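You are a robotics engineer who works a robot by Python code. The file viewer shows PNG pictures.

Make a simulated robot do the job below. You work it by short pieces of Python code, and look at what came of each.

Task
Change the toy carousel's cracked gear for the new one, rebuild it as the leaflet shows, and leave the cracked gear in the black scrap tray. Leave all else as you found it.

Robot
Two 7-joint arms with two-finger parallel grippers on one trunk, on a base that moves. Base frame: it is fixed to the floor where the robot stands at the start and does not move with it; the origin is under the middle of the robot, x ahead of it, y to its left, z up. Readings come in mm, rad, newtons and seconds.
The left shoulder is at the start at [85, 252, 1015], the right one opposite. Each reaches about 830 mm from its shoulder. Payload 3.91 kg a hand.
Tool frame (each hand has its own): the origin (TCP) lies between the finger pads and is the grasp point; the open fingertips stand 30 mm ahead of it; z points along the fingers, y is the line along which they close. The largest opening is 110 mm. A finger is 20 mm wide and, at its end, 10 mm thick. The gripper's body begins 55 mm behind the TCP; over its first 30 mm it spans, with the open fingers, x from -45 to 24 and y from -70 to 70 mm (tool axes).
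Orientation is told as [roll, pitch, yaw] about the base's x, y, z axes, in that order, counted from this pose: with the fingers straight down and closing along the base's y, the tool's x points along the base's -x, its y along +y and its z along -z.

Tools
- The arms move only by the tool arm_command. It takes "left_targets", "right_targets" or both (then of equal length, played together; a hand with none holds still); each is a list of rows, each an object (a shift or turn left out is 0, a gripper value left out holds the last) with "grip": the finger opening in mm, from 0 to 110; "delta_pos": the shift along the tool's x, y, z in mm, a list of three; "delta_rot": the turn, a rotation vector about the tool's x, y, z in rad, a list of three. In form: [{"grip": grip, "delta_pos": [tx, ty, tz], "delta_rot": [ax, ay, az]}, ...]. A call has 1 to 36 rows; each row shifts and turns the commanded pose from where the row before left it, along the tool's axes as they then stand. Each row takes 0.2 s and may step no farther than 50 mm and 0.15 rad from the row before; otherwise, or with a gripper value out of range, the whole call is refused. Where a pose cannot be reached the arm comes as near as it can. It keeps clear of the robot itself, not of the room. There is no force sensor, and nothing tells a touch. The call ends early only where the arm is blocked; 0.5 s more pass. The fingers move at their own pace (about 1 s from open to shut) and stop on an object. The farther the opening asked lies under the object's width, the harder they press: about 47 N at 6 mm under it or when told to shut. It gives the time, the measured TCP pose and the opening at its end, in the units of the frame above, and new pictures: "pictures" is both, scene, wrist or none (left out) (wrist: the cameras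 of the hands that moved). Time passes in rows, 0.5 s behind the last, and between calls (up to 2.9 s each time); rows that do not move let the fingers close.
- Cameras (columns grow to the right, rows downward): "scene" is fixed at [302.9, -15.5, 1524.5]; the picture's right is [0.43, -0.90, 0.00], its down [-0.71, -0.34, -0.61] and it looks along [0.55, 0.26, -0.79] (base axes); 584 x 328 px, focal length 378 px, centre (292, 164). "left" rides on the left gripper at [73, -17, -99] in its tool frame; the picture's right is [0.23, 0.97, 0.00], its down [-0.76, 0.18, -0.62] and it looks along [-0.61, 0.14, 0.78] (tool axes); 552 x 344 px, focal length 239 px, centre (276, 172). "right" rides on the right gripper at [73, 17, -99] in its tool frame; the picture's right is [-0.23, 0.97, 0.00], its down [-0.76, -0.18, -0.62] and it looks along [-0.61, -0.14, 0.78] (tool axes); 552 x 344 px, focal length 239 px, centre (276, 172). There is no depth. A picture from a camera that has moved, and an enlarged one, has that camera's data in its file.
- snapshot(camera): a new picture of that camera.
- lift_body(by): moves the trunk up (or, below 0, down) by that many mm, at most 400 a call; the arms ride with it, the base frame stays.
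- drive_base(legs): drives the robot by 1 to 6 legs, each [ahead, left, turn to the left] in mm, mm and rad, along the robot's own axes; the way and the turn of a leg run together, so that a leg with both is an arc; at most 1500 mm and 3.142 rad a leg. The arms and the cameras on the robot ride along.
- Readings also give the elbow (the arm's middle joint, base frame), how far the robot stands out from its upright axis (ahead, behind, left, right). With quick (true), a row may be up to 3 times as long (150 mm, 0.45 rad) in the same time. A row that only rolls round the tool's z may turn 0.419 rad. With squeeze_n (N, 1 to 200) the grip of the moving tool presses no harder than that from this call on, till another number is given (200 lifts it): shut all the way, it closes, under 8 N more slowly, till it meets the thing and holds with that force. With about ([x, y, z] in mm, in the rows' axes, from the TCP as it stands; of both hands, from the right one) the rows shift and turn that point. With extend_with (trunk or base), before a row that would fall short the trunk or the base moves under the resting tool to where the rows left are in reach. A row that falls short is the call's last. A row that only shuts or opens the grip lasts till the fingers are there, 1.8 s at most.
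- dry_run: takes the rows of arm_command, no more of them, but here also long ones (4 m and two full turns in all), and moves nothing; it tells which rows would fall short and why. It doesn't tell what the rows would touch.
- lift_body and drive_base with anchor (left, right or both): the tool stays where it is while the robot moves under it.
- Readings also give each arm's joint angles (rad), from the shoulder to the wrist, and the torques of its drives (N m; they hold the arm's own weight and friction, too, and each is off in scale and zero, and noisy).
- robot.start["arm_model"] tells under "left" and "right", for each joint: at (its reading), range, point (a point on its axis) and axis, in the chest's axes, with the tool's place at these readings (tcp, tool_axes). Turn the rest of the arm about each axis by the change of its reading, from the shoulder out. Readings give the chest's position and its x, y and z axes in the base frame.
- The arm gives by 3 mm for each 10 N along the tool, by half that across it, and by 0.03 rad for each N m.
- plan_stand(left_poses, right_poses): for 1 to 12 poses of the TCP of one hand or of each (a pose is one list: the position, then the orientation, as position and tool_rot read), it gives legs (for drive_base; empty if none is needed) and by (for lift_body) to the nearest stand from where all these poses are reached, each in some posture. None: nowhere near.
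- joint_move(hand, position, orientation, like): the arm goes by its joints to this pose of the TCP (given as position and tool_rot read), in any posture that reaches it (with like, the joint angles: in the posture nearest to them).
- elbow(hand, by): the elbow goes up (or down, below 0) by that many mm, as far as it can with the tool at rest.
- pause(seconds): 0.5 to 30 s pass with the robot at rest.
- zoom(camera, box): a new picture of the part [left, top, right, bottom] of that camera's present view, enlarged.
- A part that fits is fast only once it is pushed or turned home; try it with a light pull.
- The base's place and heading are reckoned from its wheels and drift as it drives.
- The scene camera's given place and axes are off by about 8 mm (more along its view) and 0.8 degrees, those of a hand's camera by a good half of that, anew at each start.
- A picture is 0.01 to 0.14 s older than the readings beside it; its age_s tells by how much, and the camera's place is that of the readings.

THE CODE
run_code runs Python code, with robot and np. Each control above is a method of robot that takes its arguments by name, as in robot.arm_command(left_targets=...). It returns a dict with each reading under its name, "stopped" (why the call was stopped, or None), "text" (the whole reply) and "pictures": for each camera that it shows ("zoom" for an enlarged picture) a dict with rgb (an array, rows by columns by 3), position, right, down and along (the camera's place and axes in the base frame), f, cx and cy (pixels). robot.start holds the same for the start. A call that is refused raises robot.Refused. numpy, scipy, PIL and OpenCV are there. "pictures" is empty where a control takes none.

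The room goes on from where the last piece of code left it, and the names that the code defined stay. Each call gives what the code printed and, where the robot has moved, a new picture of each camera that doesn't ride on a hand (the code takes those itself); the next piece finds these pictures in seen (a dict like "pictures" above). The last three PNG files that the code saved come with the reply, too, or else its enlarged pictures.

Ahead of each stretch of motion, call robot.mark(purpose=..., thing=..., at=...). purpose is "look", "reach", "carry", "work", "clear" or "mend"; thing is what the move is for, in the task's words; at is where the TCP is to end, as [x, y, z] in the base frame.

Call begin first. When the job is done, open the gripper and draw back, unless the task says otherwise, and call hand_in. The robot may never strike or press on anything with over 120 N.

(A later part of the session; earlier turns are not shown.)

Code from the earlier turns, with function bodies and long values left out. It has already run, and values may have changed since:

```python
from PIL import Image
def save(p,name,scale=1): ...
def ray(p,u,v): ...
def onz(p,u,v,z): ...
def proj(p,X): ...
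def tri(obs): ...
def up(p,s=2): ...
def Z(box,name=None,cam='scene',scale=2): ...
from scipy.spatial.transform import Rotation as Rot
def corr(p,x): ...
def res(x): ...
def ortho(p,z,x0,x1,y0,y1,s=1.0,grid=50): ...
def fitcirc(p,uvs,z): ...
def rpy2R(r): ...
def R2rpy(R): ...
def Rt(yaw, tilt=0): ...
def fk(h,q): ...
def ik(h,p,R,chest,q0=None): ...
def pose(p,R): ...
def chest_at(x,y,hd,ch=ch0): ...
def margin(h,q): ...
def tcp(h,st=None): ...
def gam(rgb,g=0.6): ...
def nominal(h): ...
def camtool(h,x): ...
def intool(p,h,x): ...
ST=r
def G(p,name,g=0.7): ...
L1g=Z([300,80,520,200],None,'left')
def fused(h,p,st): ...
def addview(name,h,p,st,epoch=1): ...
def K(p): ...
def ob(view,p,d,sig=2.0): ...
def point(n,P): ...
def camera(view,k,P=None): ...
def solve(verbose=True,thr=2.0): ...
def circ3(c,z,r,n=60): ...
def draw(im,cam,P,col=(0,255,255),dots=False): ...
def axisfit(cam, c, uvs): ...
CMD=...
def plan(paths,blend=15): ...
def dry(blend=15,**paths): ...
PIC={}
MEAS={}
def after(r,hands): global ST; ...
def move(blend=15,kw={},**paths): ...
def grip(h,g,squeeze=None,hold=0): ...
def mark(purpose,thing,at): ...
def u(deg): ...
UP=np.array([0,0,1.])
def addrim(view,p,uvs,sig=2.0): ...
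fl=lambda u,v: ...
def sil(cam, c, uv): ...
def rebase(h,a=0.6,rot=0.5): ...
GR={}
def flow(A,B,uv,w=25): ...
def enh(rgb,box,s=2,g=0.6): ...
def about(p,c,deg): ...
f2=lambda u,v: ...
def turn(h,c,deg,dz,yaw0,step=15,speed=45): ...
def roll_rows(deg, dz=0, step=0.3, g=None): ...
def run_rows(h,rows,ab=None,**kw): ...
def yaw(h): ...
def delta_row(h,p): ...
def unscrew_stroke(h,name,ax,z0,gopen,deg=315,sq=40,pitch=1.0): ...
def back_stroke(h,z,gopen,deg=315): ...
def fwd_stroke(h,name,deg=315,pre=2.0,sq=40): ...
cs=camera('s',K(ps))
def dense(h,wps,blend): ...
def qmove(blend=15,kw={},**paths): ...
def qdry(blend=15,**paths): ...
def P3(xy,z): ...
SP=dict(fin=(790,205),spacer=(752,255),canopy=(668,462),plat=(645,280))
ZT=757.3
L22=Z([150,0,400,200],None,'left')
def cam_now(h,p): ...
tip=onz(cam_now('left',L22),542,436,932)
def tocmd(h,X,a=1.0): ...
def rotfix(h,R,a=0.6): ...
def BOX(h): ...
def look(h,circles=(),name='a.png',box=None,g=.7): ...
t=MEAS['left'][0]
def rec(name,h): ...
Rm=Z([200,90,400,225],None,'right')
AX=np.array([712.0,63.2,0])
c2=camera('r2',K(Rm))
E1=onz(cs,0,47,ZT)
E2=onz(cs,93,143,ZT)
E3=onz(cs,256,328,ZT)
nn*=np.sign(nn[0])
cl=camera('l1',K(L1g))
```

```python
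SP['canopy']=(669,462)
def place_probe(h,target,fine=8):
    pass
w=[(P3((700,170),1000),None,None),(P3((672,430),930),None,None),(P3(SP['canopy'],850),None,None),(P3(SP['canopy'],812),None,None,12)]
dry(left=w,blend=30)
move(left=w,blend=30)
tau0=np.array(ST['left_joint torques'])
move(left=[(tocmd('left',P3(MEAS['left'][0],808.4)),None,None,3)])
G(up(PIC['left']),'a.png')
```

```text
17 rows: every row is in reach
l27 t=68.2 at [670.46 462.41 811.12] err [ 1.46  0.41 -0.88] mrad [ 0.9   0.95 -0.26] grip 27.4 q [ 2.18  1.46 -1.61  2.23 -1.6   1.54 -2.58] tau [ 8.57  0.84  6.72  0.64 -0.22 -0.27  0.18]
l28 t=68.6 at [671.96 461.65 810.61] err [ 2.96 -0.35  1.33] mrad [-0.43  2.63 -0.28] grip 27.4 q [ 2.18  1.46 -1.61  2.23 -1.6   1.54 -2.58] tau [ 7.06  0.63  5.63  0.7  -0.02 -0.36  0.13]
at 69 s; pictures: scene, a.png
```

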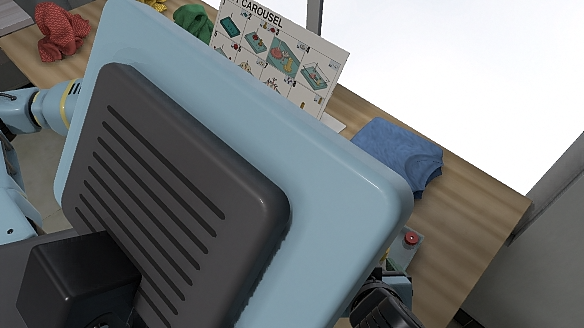

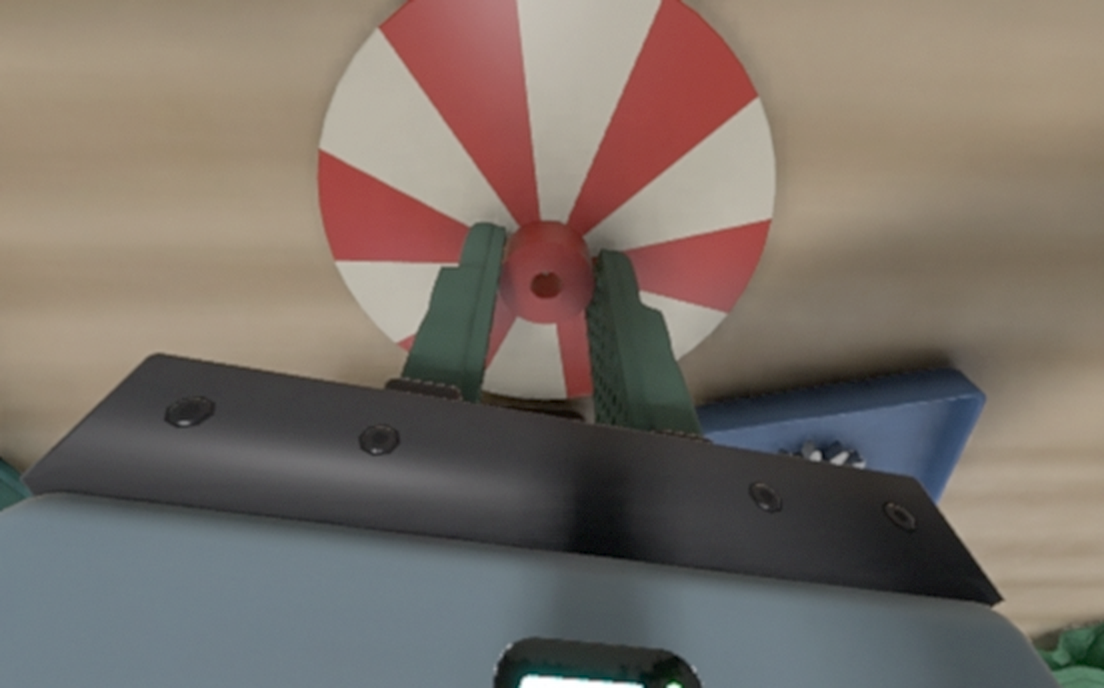

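```python
rec('canopy_park','left')
mark('clear','canopy',P3(SP['canopy'],860))
run_rows('left',[dict(grip=40.,delta_pos=[0,0,-0.8]),dict(grip=40.)])
GR['canopy_park']['open']=(look('left',name='b.png'),MEAS['left'])
mark('reach','spacer',AX+898*UP)
CMD['left'][0]=CMD['left'][0]+[1.2,0.2,-0.5]
move(left=[(P3(SP['canopy'],850),None,None,25),(P3((690,250),965),None,None),(AX+972*UP,Rt(-30),36)],blend=25)
L30=look('left',[(AX,931.6,2.4),(AX,888.2,10.7),(AX,805,74.3)],box=[150,0,400,200])
```

```text
l29 t=69.4 at [670.04 462.07 809.66] err [ 1.04  0.07 -0.42] mrad [-0.44  1.79 -1.85] grip 40.6 q [ 2.17  1.46 -1.61  2.24 -1.6   1.53 -2.58] tau [ 8.77  1.79  6.66  1.07 -0.15 -0.18  0.19]
l30 t=72.8 at [710.24  62.56 971.13] err [-1.76 -0.64 -0.87] mrad [5.66 3.3  0.32] grip 36.2 q [ 2.43  0.18 -1.5   1.31 -1.35  1.75 -2.19] tau [19.56  2.6   6.77 -0.19 -0.22 -0.26  0.25]
at 73 s; pictures: scene, b.png, a.png
```

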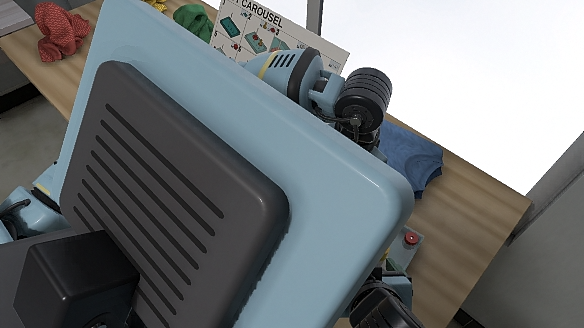

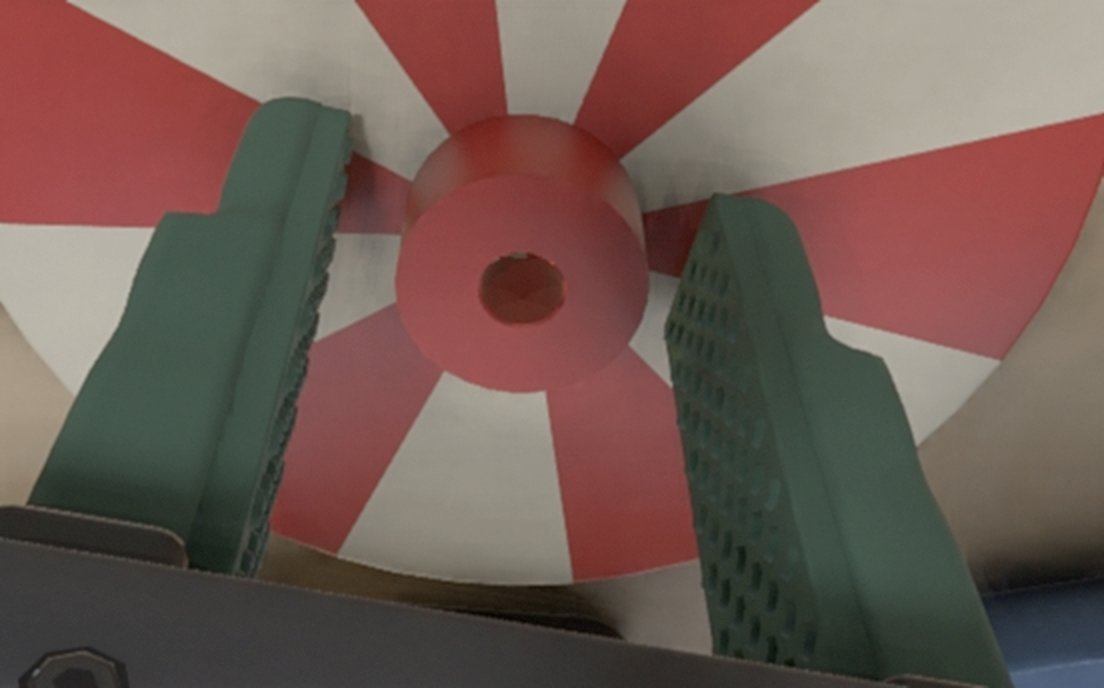

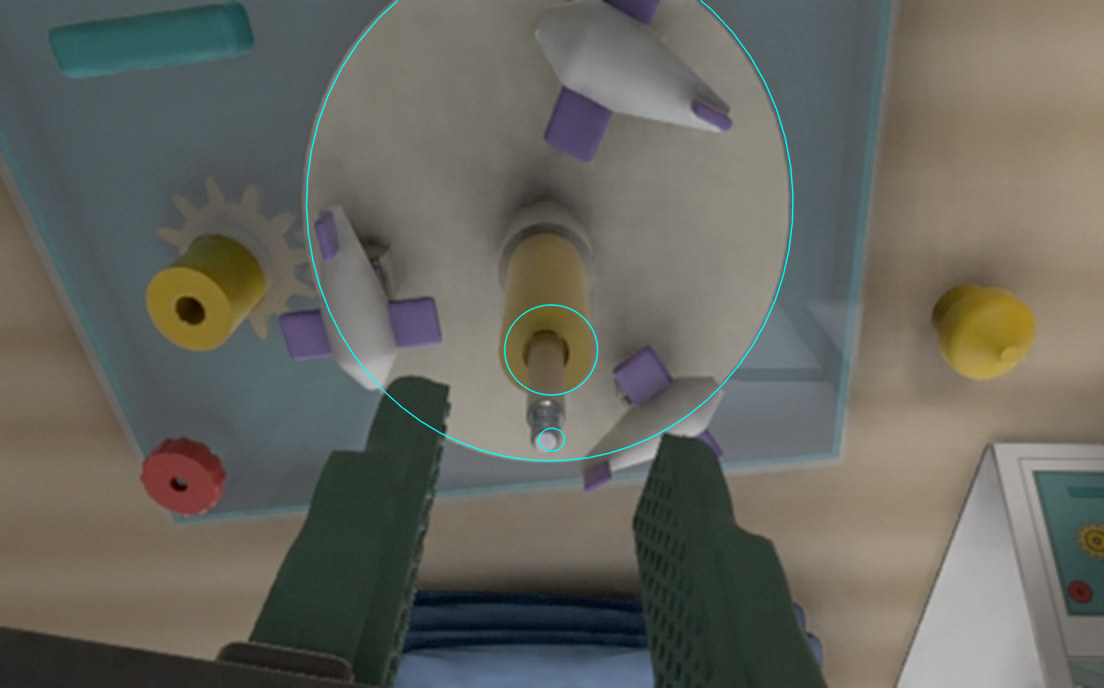

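```python
CMD['left'][0]=CMD['left'][0]+[-0.45,0.1,0.15]
tip=onz(cam_now('left',L30),546,440,931.6); print('mast tip',tip,'from TCP',tip-MEAS['left'][0])
tg=tocmd('left',P3(tip,898)); print(tg); tg=0.6*tg+0.4*P3(AX,898)
move(left=[(tg,None,34,20)])
t=MEAS['left'][0]
L31=look('left',[(t,931.6,2.4),(t,888.2,10.7)])
```

```text
mast tip [711.72  62.12 931.6 ] from TCP [  1.47  -0.44 -39.53]
[713.02  62.86 899.02]
l31 t=74.1 at [712.17  63.03 897.38] err [-0.44  0.03 -1.23] mrad [ 0.88  0.39 -1.06] grip 34.2 q [ 2.32  0.21 -1.55  1.4  -1.45  1.64 -2.16] tau [19.78  2.17  7.13  0.27 -0.14 -0.22  0.17]
at 74 s; pictures: scene, a.png
```

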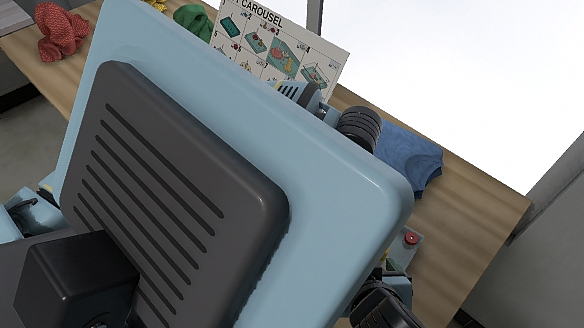

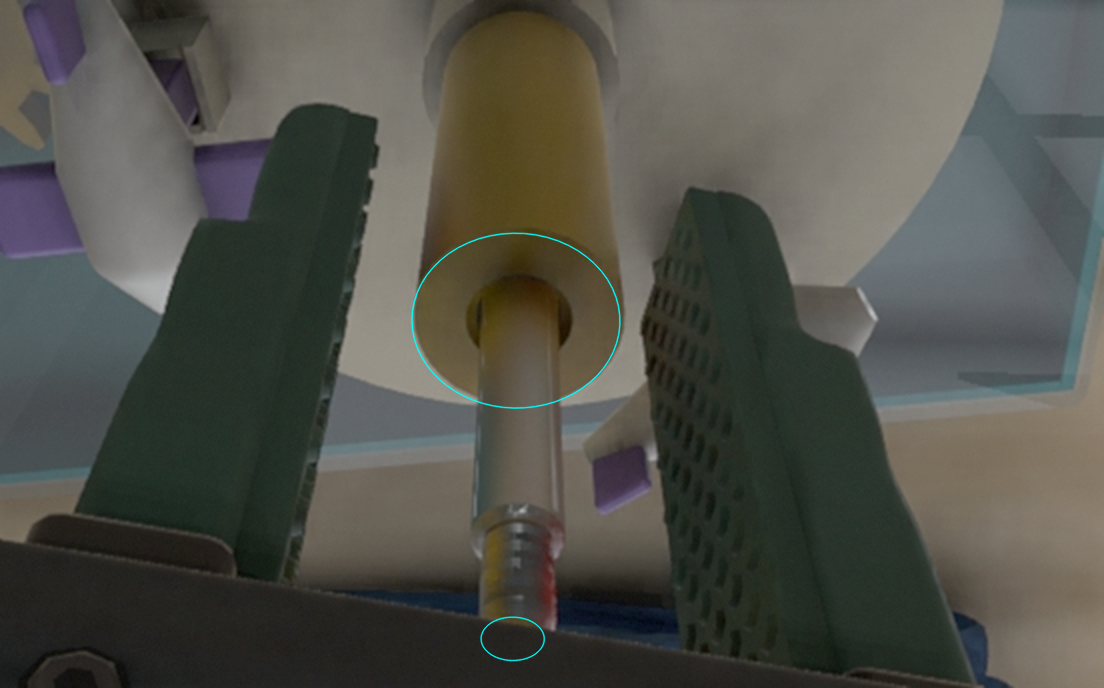

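```python
mark('carry','spacer',P3(SP['spacer'],826.5))
grip('left',0,squeeze=20); rec('spacer','left')
p=CMD['left'][0]
w=[(P3(p,1005),None,None,22),(P3(p,1016),None,None,22),(P3((735,170),1000),None,None),(P3(SP['spacer'],930),None,None),(P3(SP['spacer'],850),None,None),(P3(SP['spacer'],829),None,None,10)]
dry(left=w,blend=12)
move(left=w,blend=12)
look('left',box=[150,0,400,220]);
Rm=Z([130,0,410,220],None,'right'); Image.fromarray(gam(Rm['rgb'],.7)[::-1,::-1]).save('b.png')
```

```text
l32 t=75.3 at [712.48  62.95 897.82] err [-0.13 -0.05 -0.8 ] mrad [0.3  1.83 0.19] grip 21.0 q [ 2.32  0.21 -1.55  1.4  -1.44  1.64 -2.16] tau [19.69  1.75  7.16 -0.03 -0.13 -0.16  0.2 ]
17 rows: every row is in reach
l33 t=79.1 at [752.63 254.35 828.03] err [ 0.63 -0.65 -0.97] mrad [ 1.9   1.05 -0.12] grip 21.0 q [ 2.22  0.76 -1.6   1.78 -1.55  1.56 -2.33] tau [17.47  1.18  7.48  0.86 -0.18 -0.23  0.23]
at 79 s; pictures: scene, a.png, b.png
```

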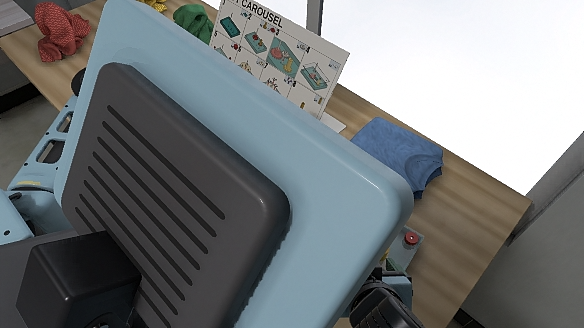

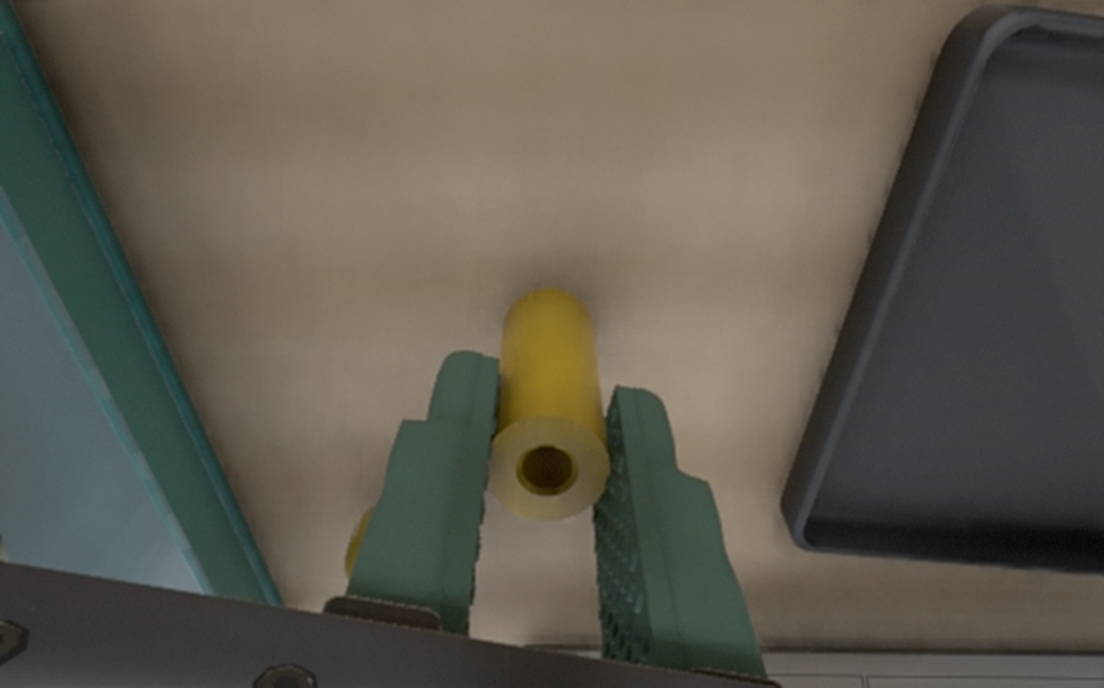

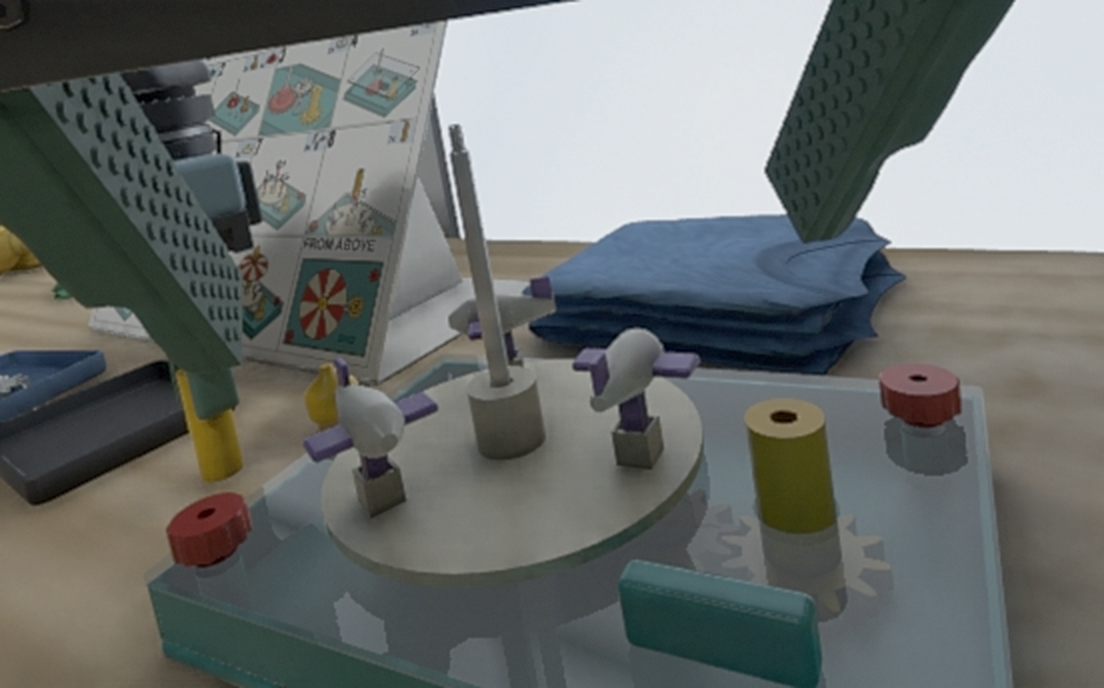

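```python
move(left=[(CMD['left'][0]-2.4*UP,None,None,3)])
rec('spacer_park','left')
Rs=Z([150,20,330,130],None,'right'); G(Rs,'b.png'); VRs='r2'
G(L30,'a.png')
```

```text
l34 t=79.5 at [752.23 255.27 828.03] err [0.23 0.27 1.43] mrad [0.33 0.54 0.52] grip 21.0 q [ 2.21  0.76 -1.6   1.78 -1.55  1.56 -2.33] tau [15.72  0.83  6.57  0.56 -0.25 -0.35  0.21]
at 80 s; pictures: scene, b.png, a.png
```

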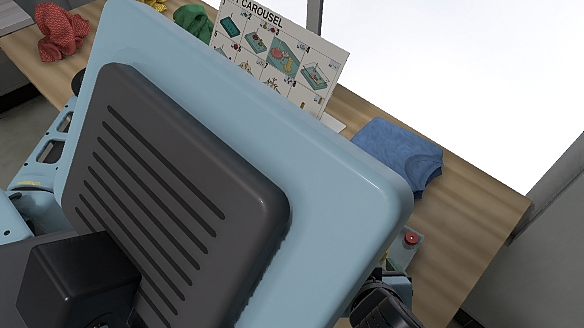

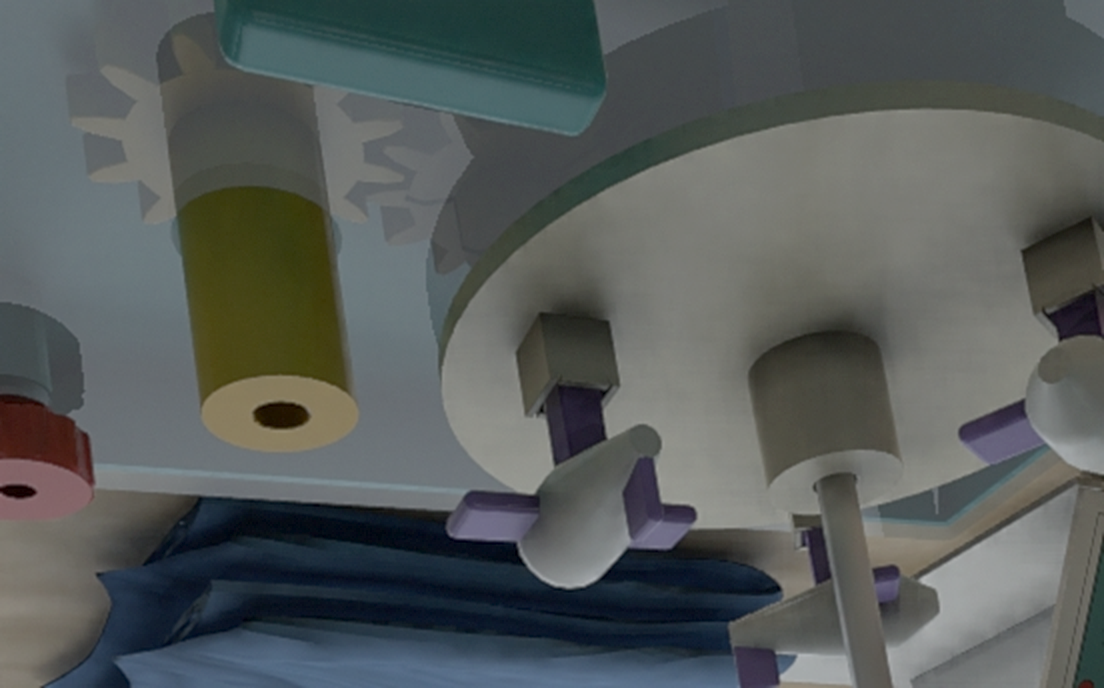

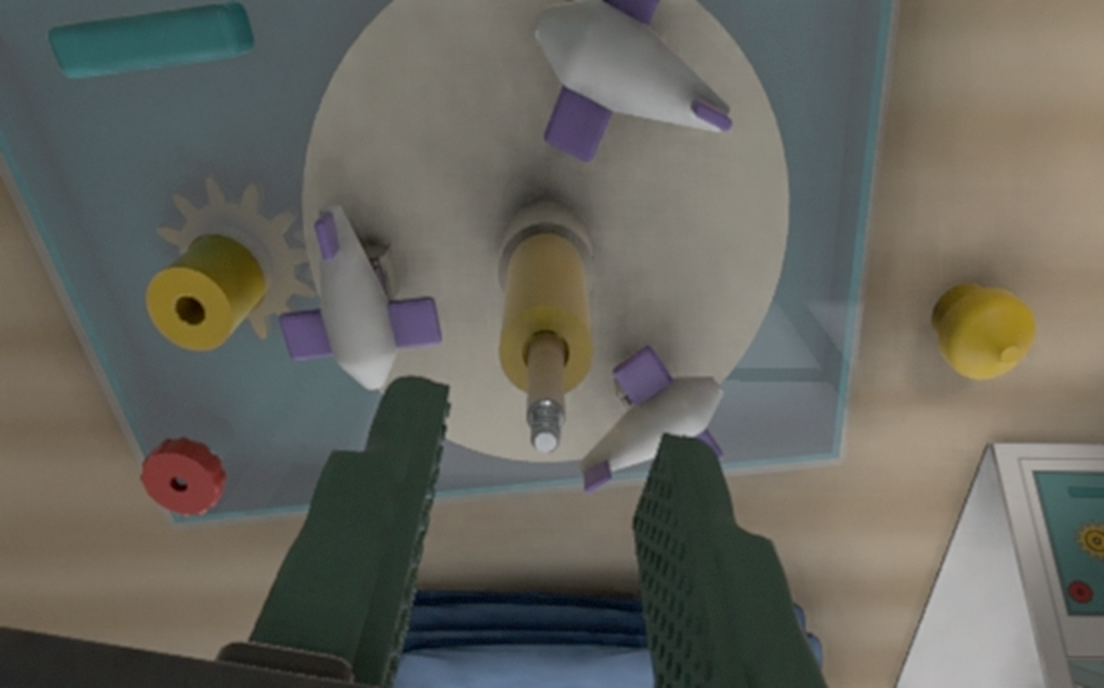

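```python
mark('clear','spacer',P3(SP['spacer'],900))
run_rows('left',[dict(delta_pos=[0,0,-1.6]),dict(grip=36.)])
GR['spacer_park']['open']=(look('left',name='b.png'),MEAS['left'])
cL=camera('l30',K(L30)); cR=camera('r2',K(Rs)); A30=np.array([711.7,62.2])
def pol(X,c=A30): d=X[:2]-c; return 'r %.1f ang %.1f z %.1f'%(np.linalg.norm(d),np.degrees(np.arctan2(d[1],d[0]))%360,X[2])
for n,a_,b_ in[('outer wing rear',(281,316),(449,519)),('outer wing front',(291,359),(455,539)),('inner rear',(433,298),(695,516)),('inner front',(441,340),(670,547)),('tail',(334,210),(643,440)),('fin rear',(320,222),(657,516)),('fin front',(327,257),(638,540))]:
    X,e=tri([(cL,*a_),(cR,*b_)]); print(n,X,pol(X),np.round(e,1))
for n,uv in dict(A_in1=(545,140),A_in2=(590,161),A_nose=(537,35),A_tail=(730,108),B_in1=(433,297),B_in2=(441,341),B_nose=(375,388),B_tail=(334,208),C_in1=(614,372),C_in2=(648,346),C_nose=(720,388),C_tail=(582,468)).items():
    X=onz(cL,*uv,846 if 'in' in n else 843); print(n,X,pol(X))
```

```text
l35 t=80.2 at [752.14 255.23 827.94] err [ 0.14  0.23 -0.26] mrad [0.45 0.45 0.46] grip 36.2 q [ 2.21  0.76 -1.6   1.78 -1.55  1.56 -2.33] tau [17.21  1.42  7.5   0.72 -0.15 -0.2   0.2 ]
outer wing rear [699.58 -14.69 838.74] r 77.8 ang 261.0 z 838.7 [1.8 1.8]
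outer wing front [710.39 -14.87 839.26] r 77.1 ang 269.0 z 839.3 [1. 1.]
inner rear [706.59  30.48 837.16] r 32.1 ang 260.8 z 837.2 [0.5 0.5]
inner front [718.29  28.4  838.05] r 34.4 ang 281.0 z 838.1 [0.5 0.5]
tail [677.67  13.69 836.88] r 59.3 ang 234.9 z 836.9 [0.3 0.3]
fin rear [676.99  13.48 850.83] r 59.8 ang 234.5 z 850.8 [0.5 0.5]
fin front [684.98  11.79 851.49] r 57.1 ang 242.1 z 851.5 [0.7 0.7]
A_in1 [676.64  72.38 846.  ] r 36.5 ang 163.8 z 846.0
A_in2 [684.22  81.69 846.  ] r 33.7 ang 144.6 z 846.0
A_nose [656.    76.74 843.  ] r 57.6 ang 165.4 z 843.0
A_tail [683.31 117.16 843.  ] r 61.9 ang 117.3 z 843.0
B_in1 [704.16  32.15 846.  ] r 31.0 ang 255.9 z 846.0
B_in2 [716.23  29.74 846.  ] r 32.8 ang 277.9 z 846.0
B_nose [724.9    5.17 843.  ] r 58.5 ang 283.0 z 843.0
B_tail [676.44  15.47 843.  ] r 58.5 ang 233.0 z 843.0
C_in1 [739.08  74.11 846.  ] r 29.9 ang 23.5 z 846.0
C_in2 [734.36  85.19 846.  ] r 32.3 ang 45.4 z 846.0
C_nose [754.23 102.86 843.  ] r 58.8 ang 43.7 z 843.0
C_tail [768.36  56.59 843.  ] r 56.9 ang 354.3 z 843.0
at 80 s; pictures: scene, b.png
```

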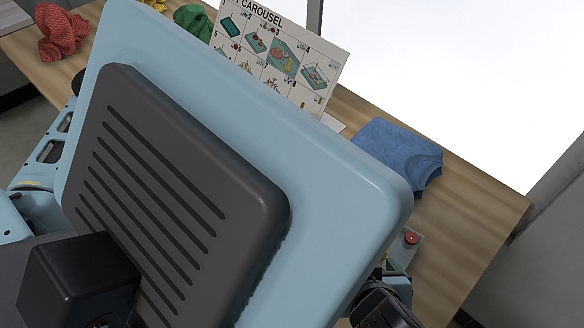

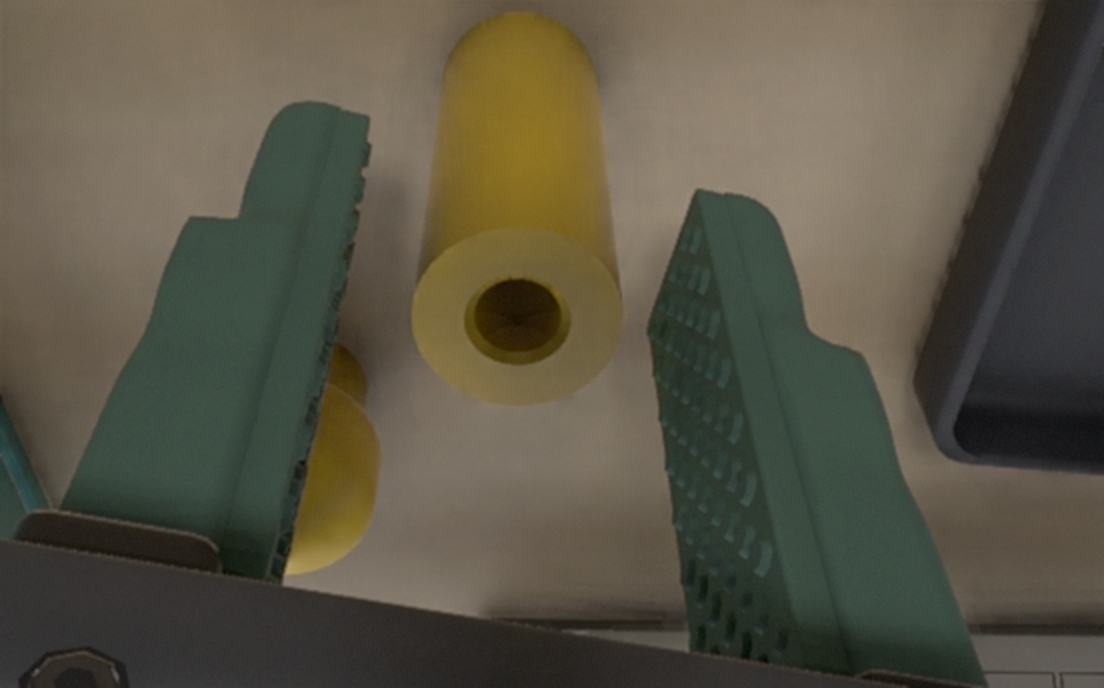

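```python
def plane_cloud(c,ang):
    er=u(ang);et=u(ang+90);P=[]
    for t_ in np.arange(-27,24.1,2):
        rr=np.interp(t_,[-27,5,14,24],[3.5,10.5,10.5,3.5])
        for a_ in np.linspace(0,2*np.pi,16): P.append(er*(53+rr*np.cos(a_))+et*t_+UP*(836+rr*np.sin(a_)))
    for r_ in np.arange(31,78,2):
        for t_ in np.arange(-1,13.1,2):
            for z in(833.5,838.5): P.append(er*r_+et*t_+UP*z)
    for t_ in np.arange(-27,-16,2):
        for z in np.arange(838,852.1,2):
            for r_ in(51,55): P.append(er*r_+et*t_+UP*z)
    return np.array(P)+[c[0],c[1],0]
def boxdist(P,lo,hi): return np.linalg.norm(np.maximum(np.maximum(np.array(lo)-P,P-np.array(hi)),0),axis=1).min()
def handclear(P,t,R,g):
    Q=(P-t)@R; Q[:,1]=np.abs(Q[:,1])
    return min(boxdist(Q,[-10,0+g/2-5,0],[10,g/2+10,30]),boxdist(Q,[-12,g/2-5,-55],[12,g/2+18,0])),boxdist(Q,[-45,0,-85],[24,70,-55])
cloud=np.vstack([plane_cloud(AX,a_) for a_ in(261,141,21)])
mastP=np.array([AX+z*UP for z in np.arange(830,932.1,1)])
def platpose(lean,th,x0=-6,zlow=807.6,c=AX):
    R=Rt(lean,-th); tz=zlow-(R@[-10,0,30])[2]; t=np.array(c)-R@[x0,0,30]; t[2]=tz; return t,R
for lean in range(121,182,10):
    t,R=platpose(lean,30); print(lean,t,np.round(handclear(cloud,t,R,37),1),'mast-body %.1f'%(handclear(mastP,t,R,37)[1]-4))
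t,R=platpose(146,30)
ch=(np.array(ST['chest position']),np.array(ST['chest axes']).T)
q0=np.array(ST['left_joint angles']);q0[6]=0.9
for p_ in(t,t+150*UP,t-AX+P3(SP['plat'],-43)):
    q,e=ik('left',p_,R,ch,q0);print(p_,q,e,margin('left',q).min())
```

```text
121 [706.95  71.6  838.58] [ 0.9 17.8] mast-body 12.5
131 [705.57  70.6  838.58] [ 2.6 18.9] mast-body 12.5
141 [704.38  69.37 838.58] [ 3.9 20.8] mast-body 12.5
151 [703.43  67.95 838.58] [ 4.4 22.7] mast-body 12.5
161 [702.73  66.39 838.58] [ 2.2 24.8] mast-body 12.5
171 [702.32  64.73 838.58] [ 2.4 25.4] mast-body 12.5
181 [702.2   63.03 838.58] [ 0.  26.7] mast-body 12.5
[703.87  68.68 838.58] [ 2.17  0.4  -1.59  1.9  -2.09  1.38  1.28] 0.0014643973676641048 0.611587761462602
[703.87  68.68 988.58] [ 2.45  0.38 -1.47  1.81 -1.76  1.5   1.17] 0.0007314557770877168 0.5065847899352502
[636.87 285.48 795.58] [ 1.76  1.07 -1.33  2.5  -2.24  1.42  1.13] 11.429223824715372 0.010000000000000231
at 80 s; pictures: none, as the robot has not moved
```

```python
Rk1=Z([335,20,427,77],None,'right'); Rk2=Z([110,62,202,119],None,'right'); Rh=Z([170,0,262,57],None,'right')
Image.fromarray(np.vstack([gam(Rk1['rgb'],.7)[::-1,::-1],gam(Rk2['rgb'],.7)[::-1,::-1]])).save('a.png')
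G(Rh,'b.png')
Rw=Z([310,100,470,200],None,'right'); Image.fromarray(gam(Rw['rgb'],.6)[::-1,::-1]).save('c.png')
REF2=dict(k1=Rk1,k2=Rk2,h=Rh,full=Z([100,0,430,220],None,'right'))
```

```text
at 80 s; pictures: a.png, b.png, c.png
```

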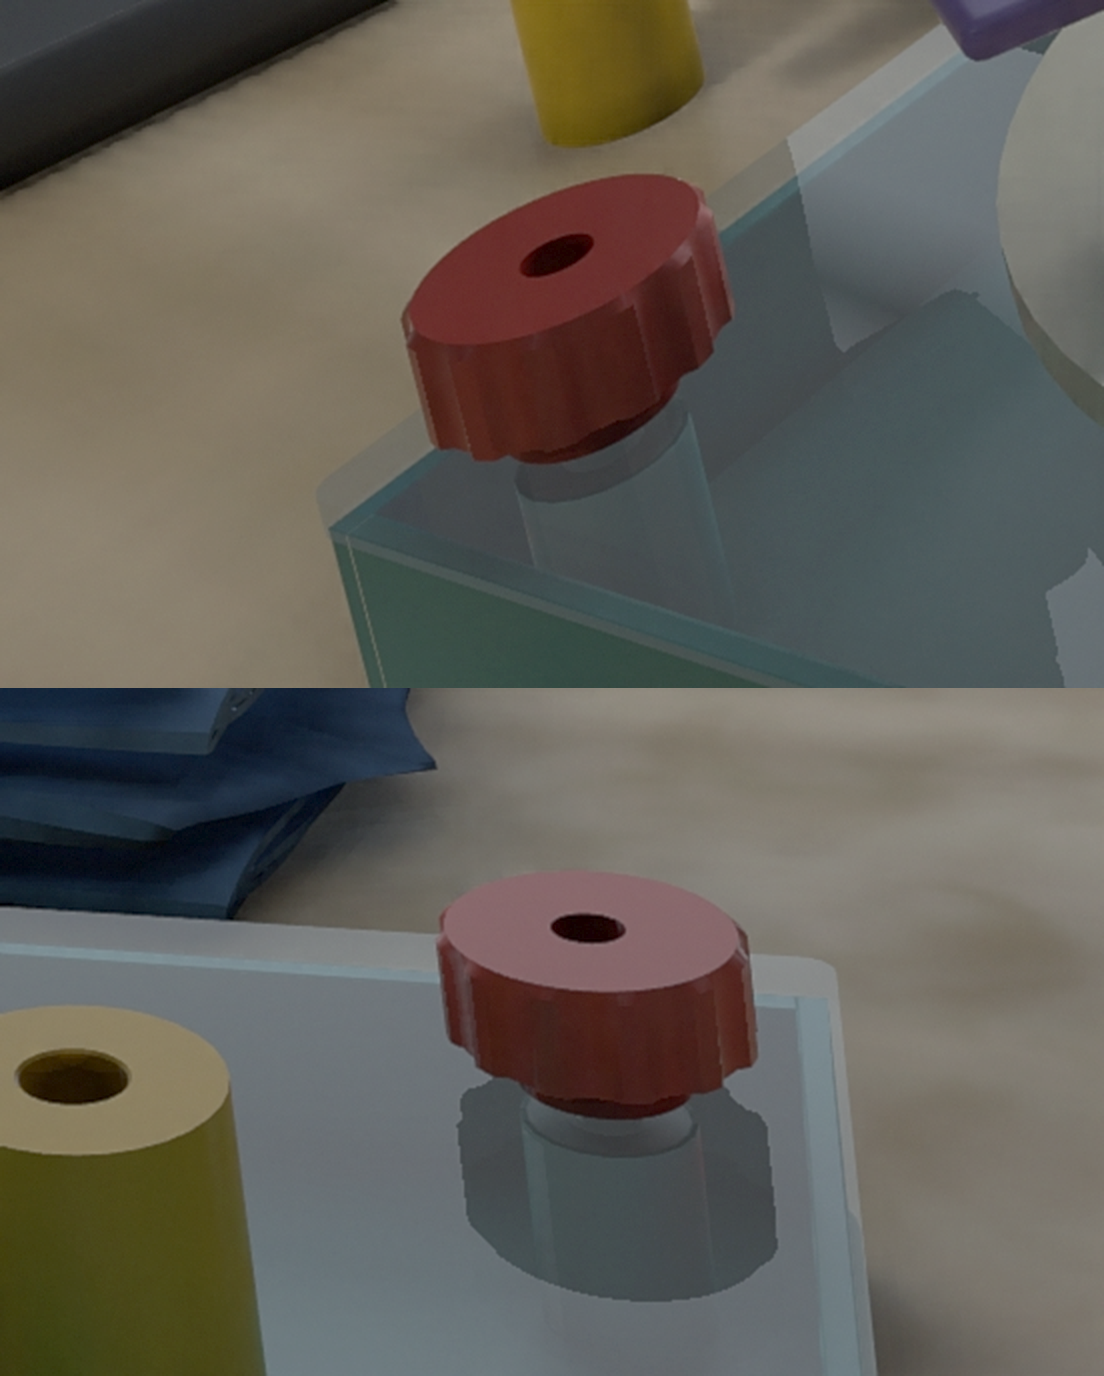

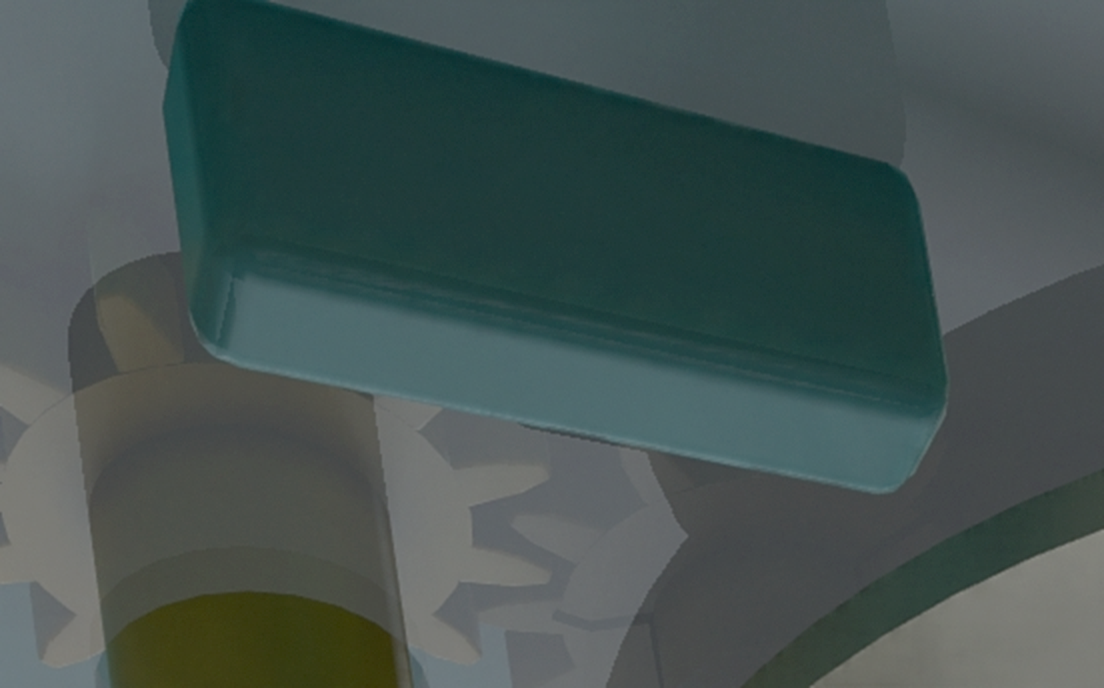

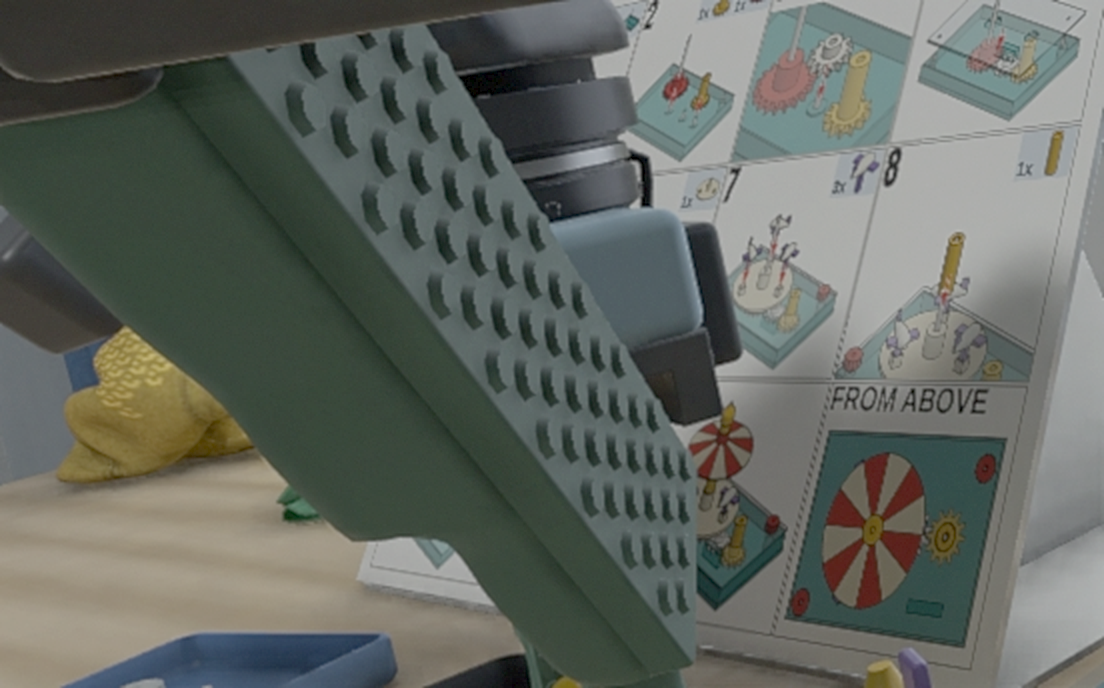

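```python
Rw=Z([420,110,552,200],None,'right'); Image.fromarray(gam(Rw['rgb'],.6)[::-1,::-1]).save('c.png')
ck1=camera('r2',K(Rk1)); ck2=camera('r2',K(Rk2)); chh=camera('r2',K(Rh))
K1=onz(ck1,*fl(557,255),809.4); K2=onz(ck2,*fl(588,928-688),809.4); print(K1,K2)
for n,uv in dict(l_top=(438,255),l_bot=(449,352),r_top=(749,270),r_bot=(758,372),col_l=(520,395),col_r=(691,412),post_l=(522,418),post_r=(699,440)).items(): print(n,sil(ck2,K2[:2],fl(*uv)))
print('collar bottom',axisfit(ck2,K2[:2],[fl(540,412),fl(580,427),fl(620,430),fl(660,425),fl(688,412)]))
cL=camera('l30',K(L30))
print('handle',tri([(cL,66,77),(chh,215,352)]),tri([(cL,252,50),(chh,893,488)]))
print('yt',tri([(cL,190,311),(camera('r2',K(Rs)),281,415)]),'k2',tri([(cL,179,484),(ck2,*fl(588,240))]))
```

```text
[650.05 159.69 809.4 ] [749.38 -88.91 809.4 ]
l_top [ 13.61 807.58]
l_bot [ 13.61 797.19]
r_top [-13.59 807.17]
r_bot [-13.49 796.67]
col_l [  7.57 792.7 ]
col_r [ -7.42 791.88]
post_l [  7.62 790.23]
post_r [ -7.86 788.98]
collar bottom (array([769.59,  37.92]), np.float64(3.301520086321915))
handle (array([630.43, -47.25, 811.69]), [0.9334083125391877, 0.9334083125392286]) (array([639.99,   0.93, 809.29]), [1.00005692452993, 1.0000569245300106])
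yt (array([692.64, -43.07, 824.84]), [0.822870602446127, 0.8228706024461507]) k2 (array([750.48, -89.56, 809.35]), [0.7012650932562111, 0.7012650932561394])
at 80 s; pictures: c.png
```

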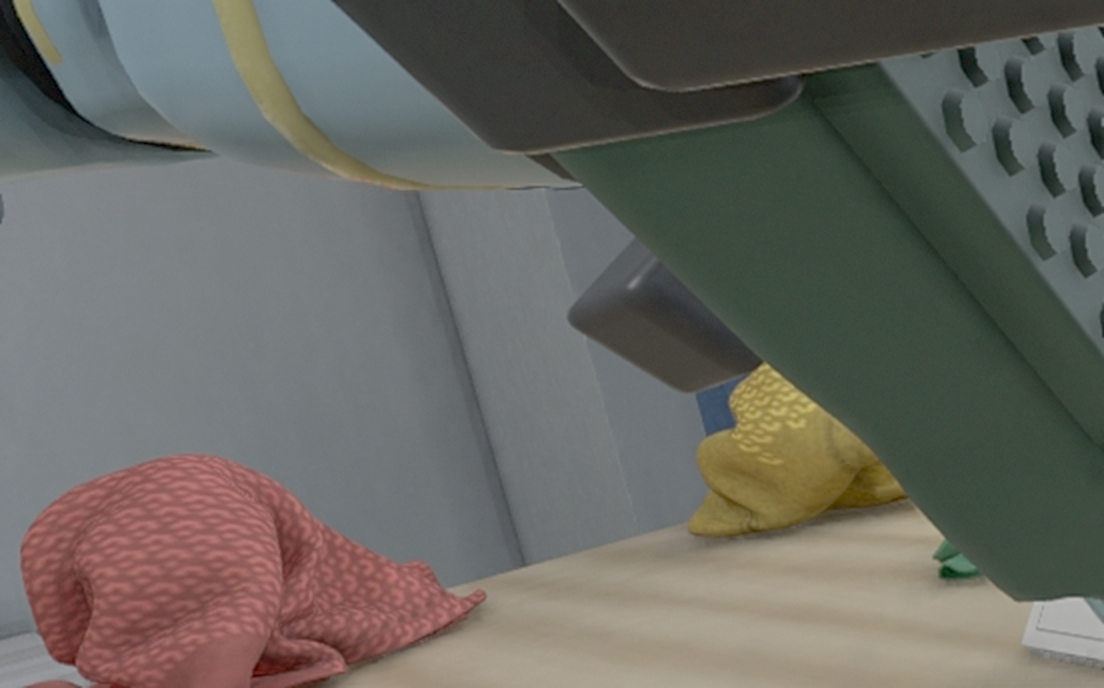

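```python
cw=camera('r2',K(Rw)); tL,RL,_=MEAS['left']
for n,uv in dict(far=(568,318),low=(688,392),top=(640,240)).items():
    o,d=ray(cw,*fl(*uv)); 
    for yy in(-40,-17,5):
        s=((tL+RL[:,1]*yy-o)@RL[:,1])/(d@RL[:,1]); print(n,RL.T@(o+s*d-tL))
tP,RP_=platpose(148,30)
pre=tP-75*RP_[:,2]
wl=[(P3(SP['spacer'],875),None,None,25),(P3((715,205),945),Rt(50),None),(tP-125*RP_[:,2],Rt(140,-27),None),(pre,RP_,37,25)]
wr=[(P3((590,-110),960),Rt(10,20),60),(P3((700,-200),930),Rt(-11),44)]
qdry(left=wl,right=wr,blend=20)
```

```text
far [  97.53  -40.   -112.7 ]
far [  97.39  -17.   -111.93]
far [  97.24    5.   -111.2 ]
low [ 85.52 -40.   -97.21]
low [ 84.64 -17.   -95.5 ]
low [ 83.8    5.   -93.87]
top [  86.3   -40.   -122.83]
top [  85.47  -17.   -122.68]
top [  84.67    5.   -122.54]
16 rows: every row is in reach
at 80 s; pictures: scene
```

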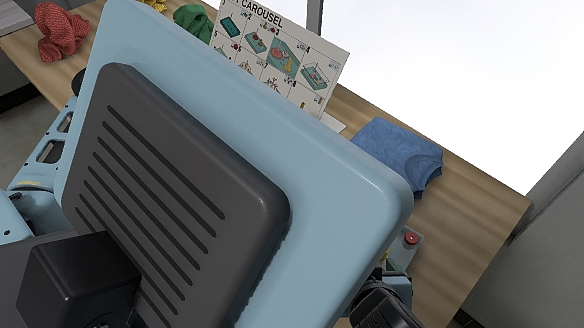

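```python
mark('reach','platform with its planes',tP)
qmove(left=wl,right=wr,blend=20)
L36=look('left',[(AX,931.6,2.4),(AX,829,13.5),(AX,805,74.3)],box=[130,0,420,220])
G(up(PIC['right']),'b.png')
```

```text
l36 t=83.9 at [671.3   88.22 902.82] err [-0.58 -0.05 -0.71] mrad [ 1.56 -0.61  2.13] grip 36.2 q [ 2.45  0.42 -1.69  2.03 -1.87  1.36  1.43] tau [16.86  1.07  7.22 -1.01 -0.56 -0.17  0.22]
r36 t=83.9 at [ 700.32 -199.78  930.66] err [0.32 0.22 0.66] mrad [-1.62 -1.19  3.51] grip 44.3 q [ 2.24  0.57 -1.34  1.28 -1.6   1.84 -2.55] tau [19.93 -1.49  6.31 -0.21 -0.22 -0.1   0.13]
at 84 s; pictures: scene, a.png, b.png
```

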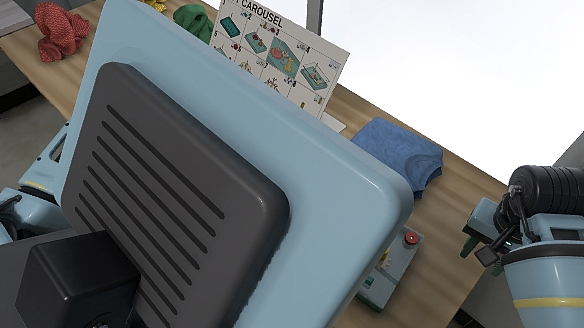

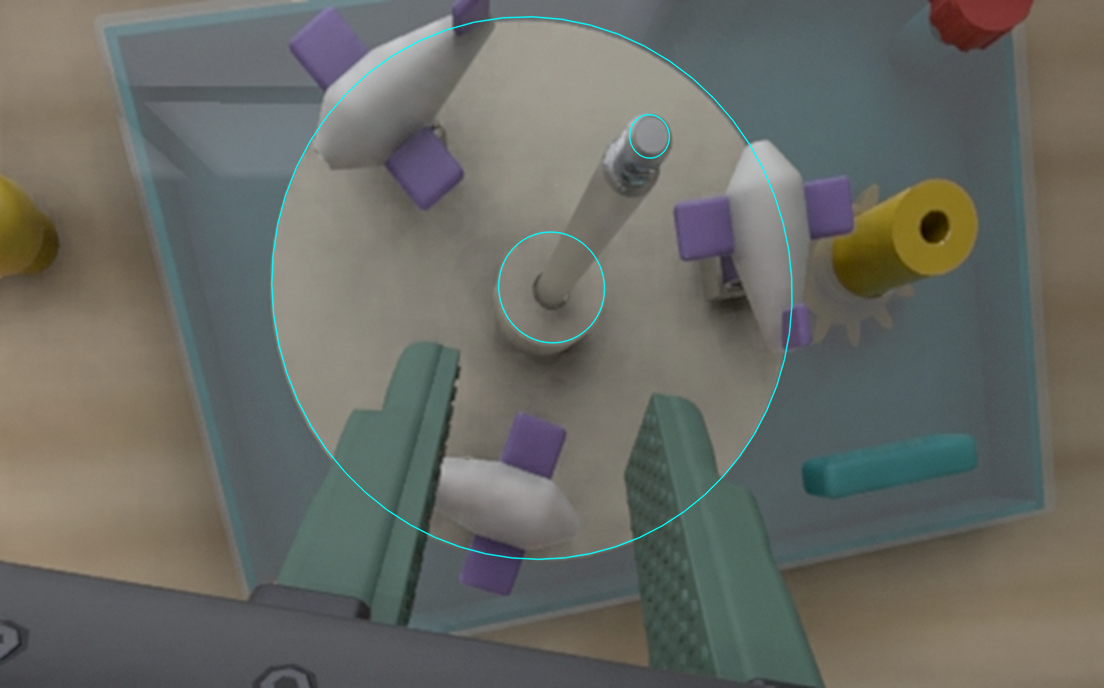

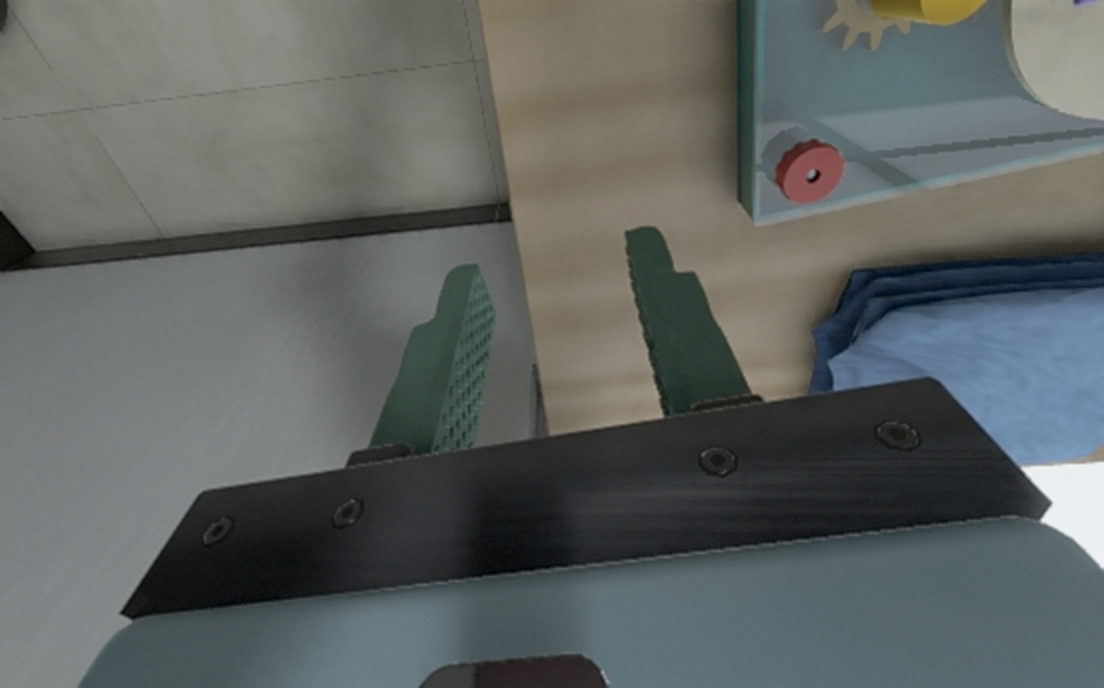

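```python
ob('l36',L36,dict())
move(left=[(tP+[0.4,0,0.8],RP_,36,16)])
L37=look('left',[(AX,931.6,2.4),(AX,829,13.5),(AX,805,74.3)],box=[130,0,420,220])
```

```text
l37 t=85.5 at [704.04  68.57 837.95] err [-0.05  0.17 -1.43] mrad [ 2.37 -1.07  0.65] grip 36.2 q [ 2.34  0.36 -1.79  1.9  -2.    1.25  1.4 ] tau [18.02  1.7   7.59  0.22 -0.63 -0.28  0.19]
at 85 s; pictures: scene, a.png
```

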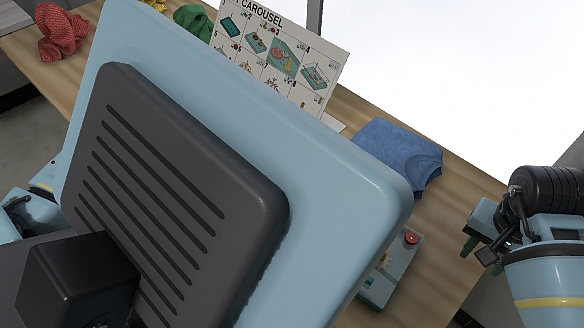

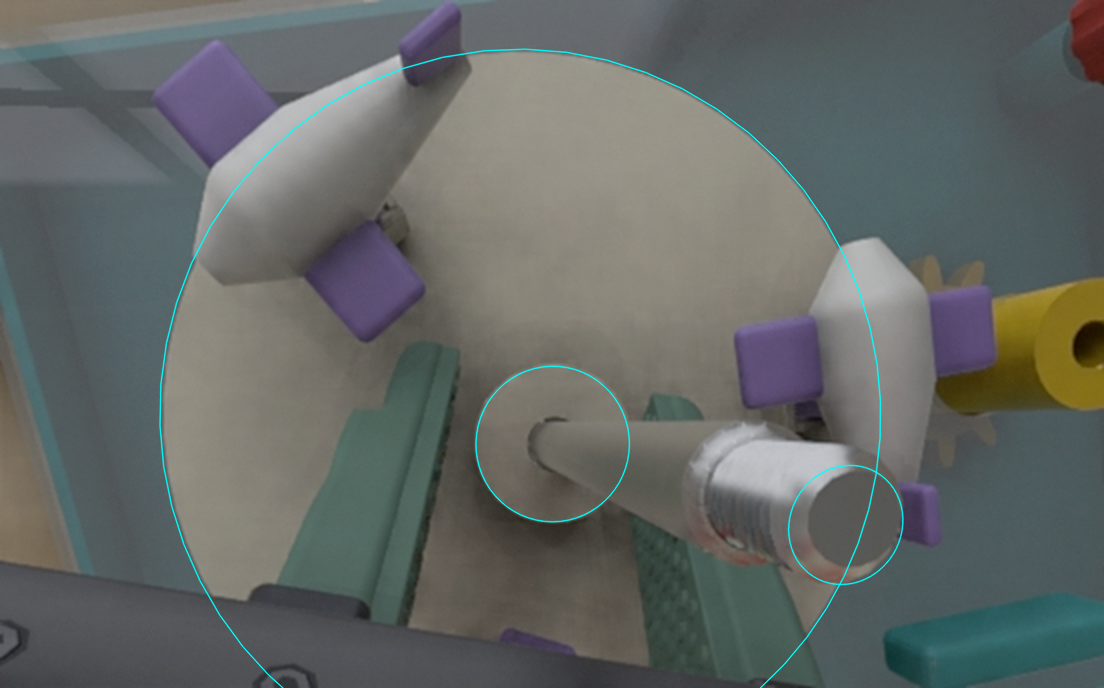

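```python
mark('carry','platform with its planes',tP-AX+P3(SP['plat'],-42))
grip('left',0,squeeze=35); rec('plat','left'); GR['plat']['wide']=look('left',box=[130,0,420,220],name=None)
move(left=[(CMD['left'][0]+6*UP,None,None,4)])
look('left',box=[130,0,420,220]);
G(Z([380,0,552,110],None,'right'),'b.png')
```

```text
l38 t=86.1 at [704.06  68.75 839.27] err [-0.03  0.36 -0.11] mrad [ 2.17 -0.21  0.19] grip 27.6 q [ 2.35  0.36 -1.79  1.9  -2.    1.25  1.4 ] tau [17.91  1.24  7.43 -0.09 -0.47 -0.15  0.17]
l39 t=86.9 at [703.64  69.25 844.58] err [-0.44  0.86 -0.8 ] mrad [2.1  0.06 0.5 ] grip 27.4 q [ 2.35  0.37 -1.78  1.9  -1.99  1.25  1.39] tau [18.7   2.04  8.11 -0.22 -0.74 -0.25  0.17]
at 87 s; pictures: scene, a.png, b.png
```

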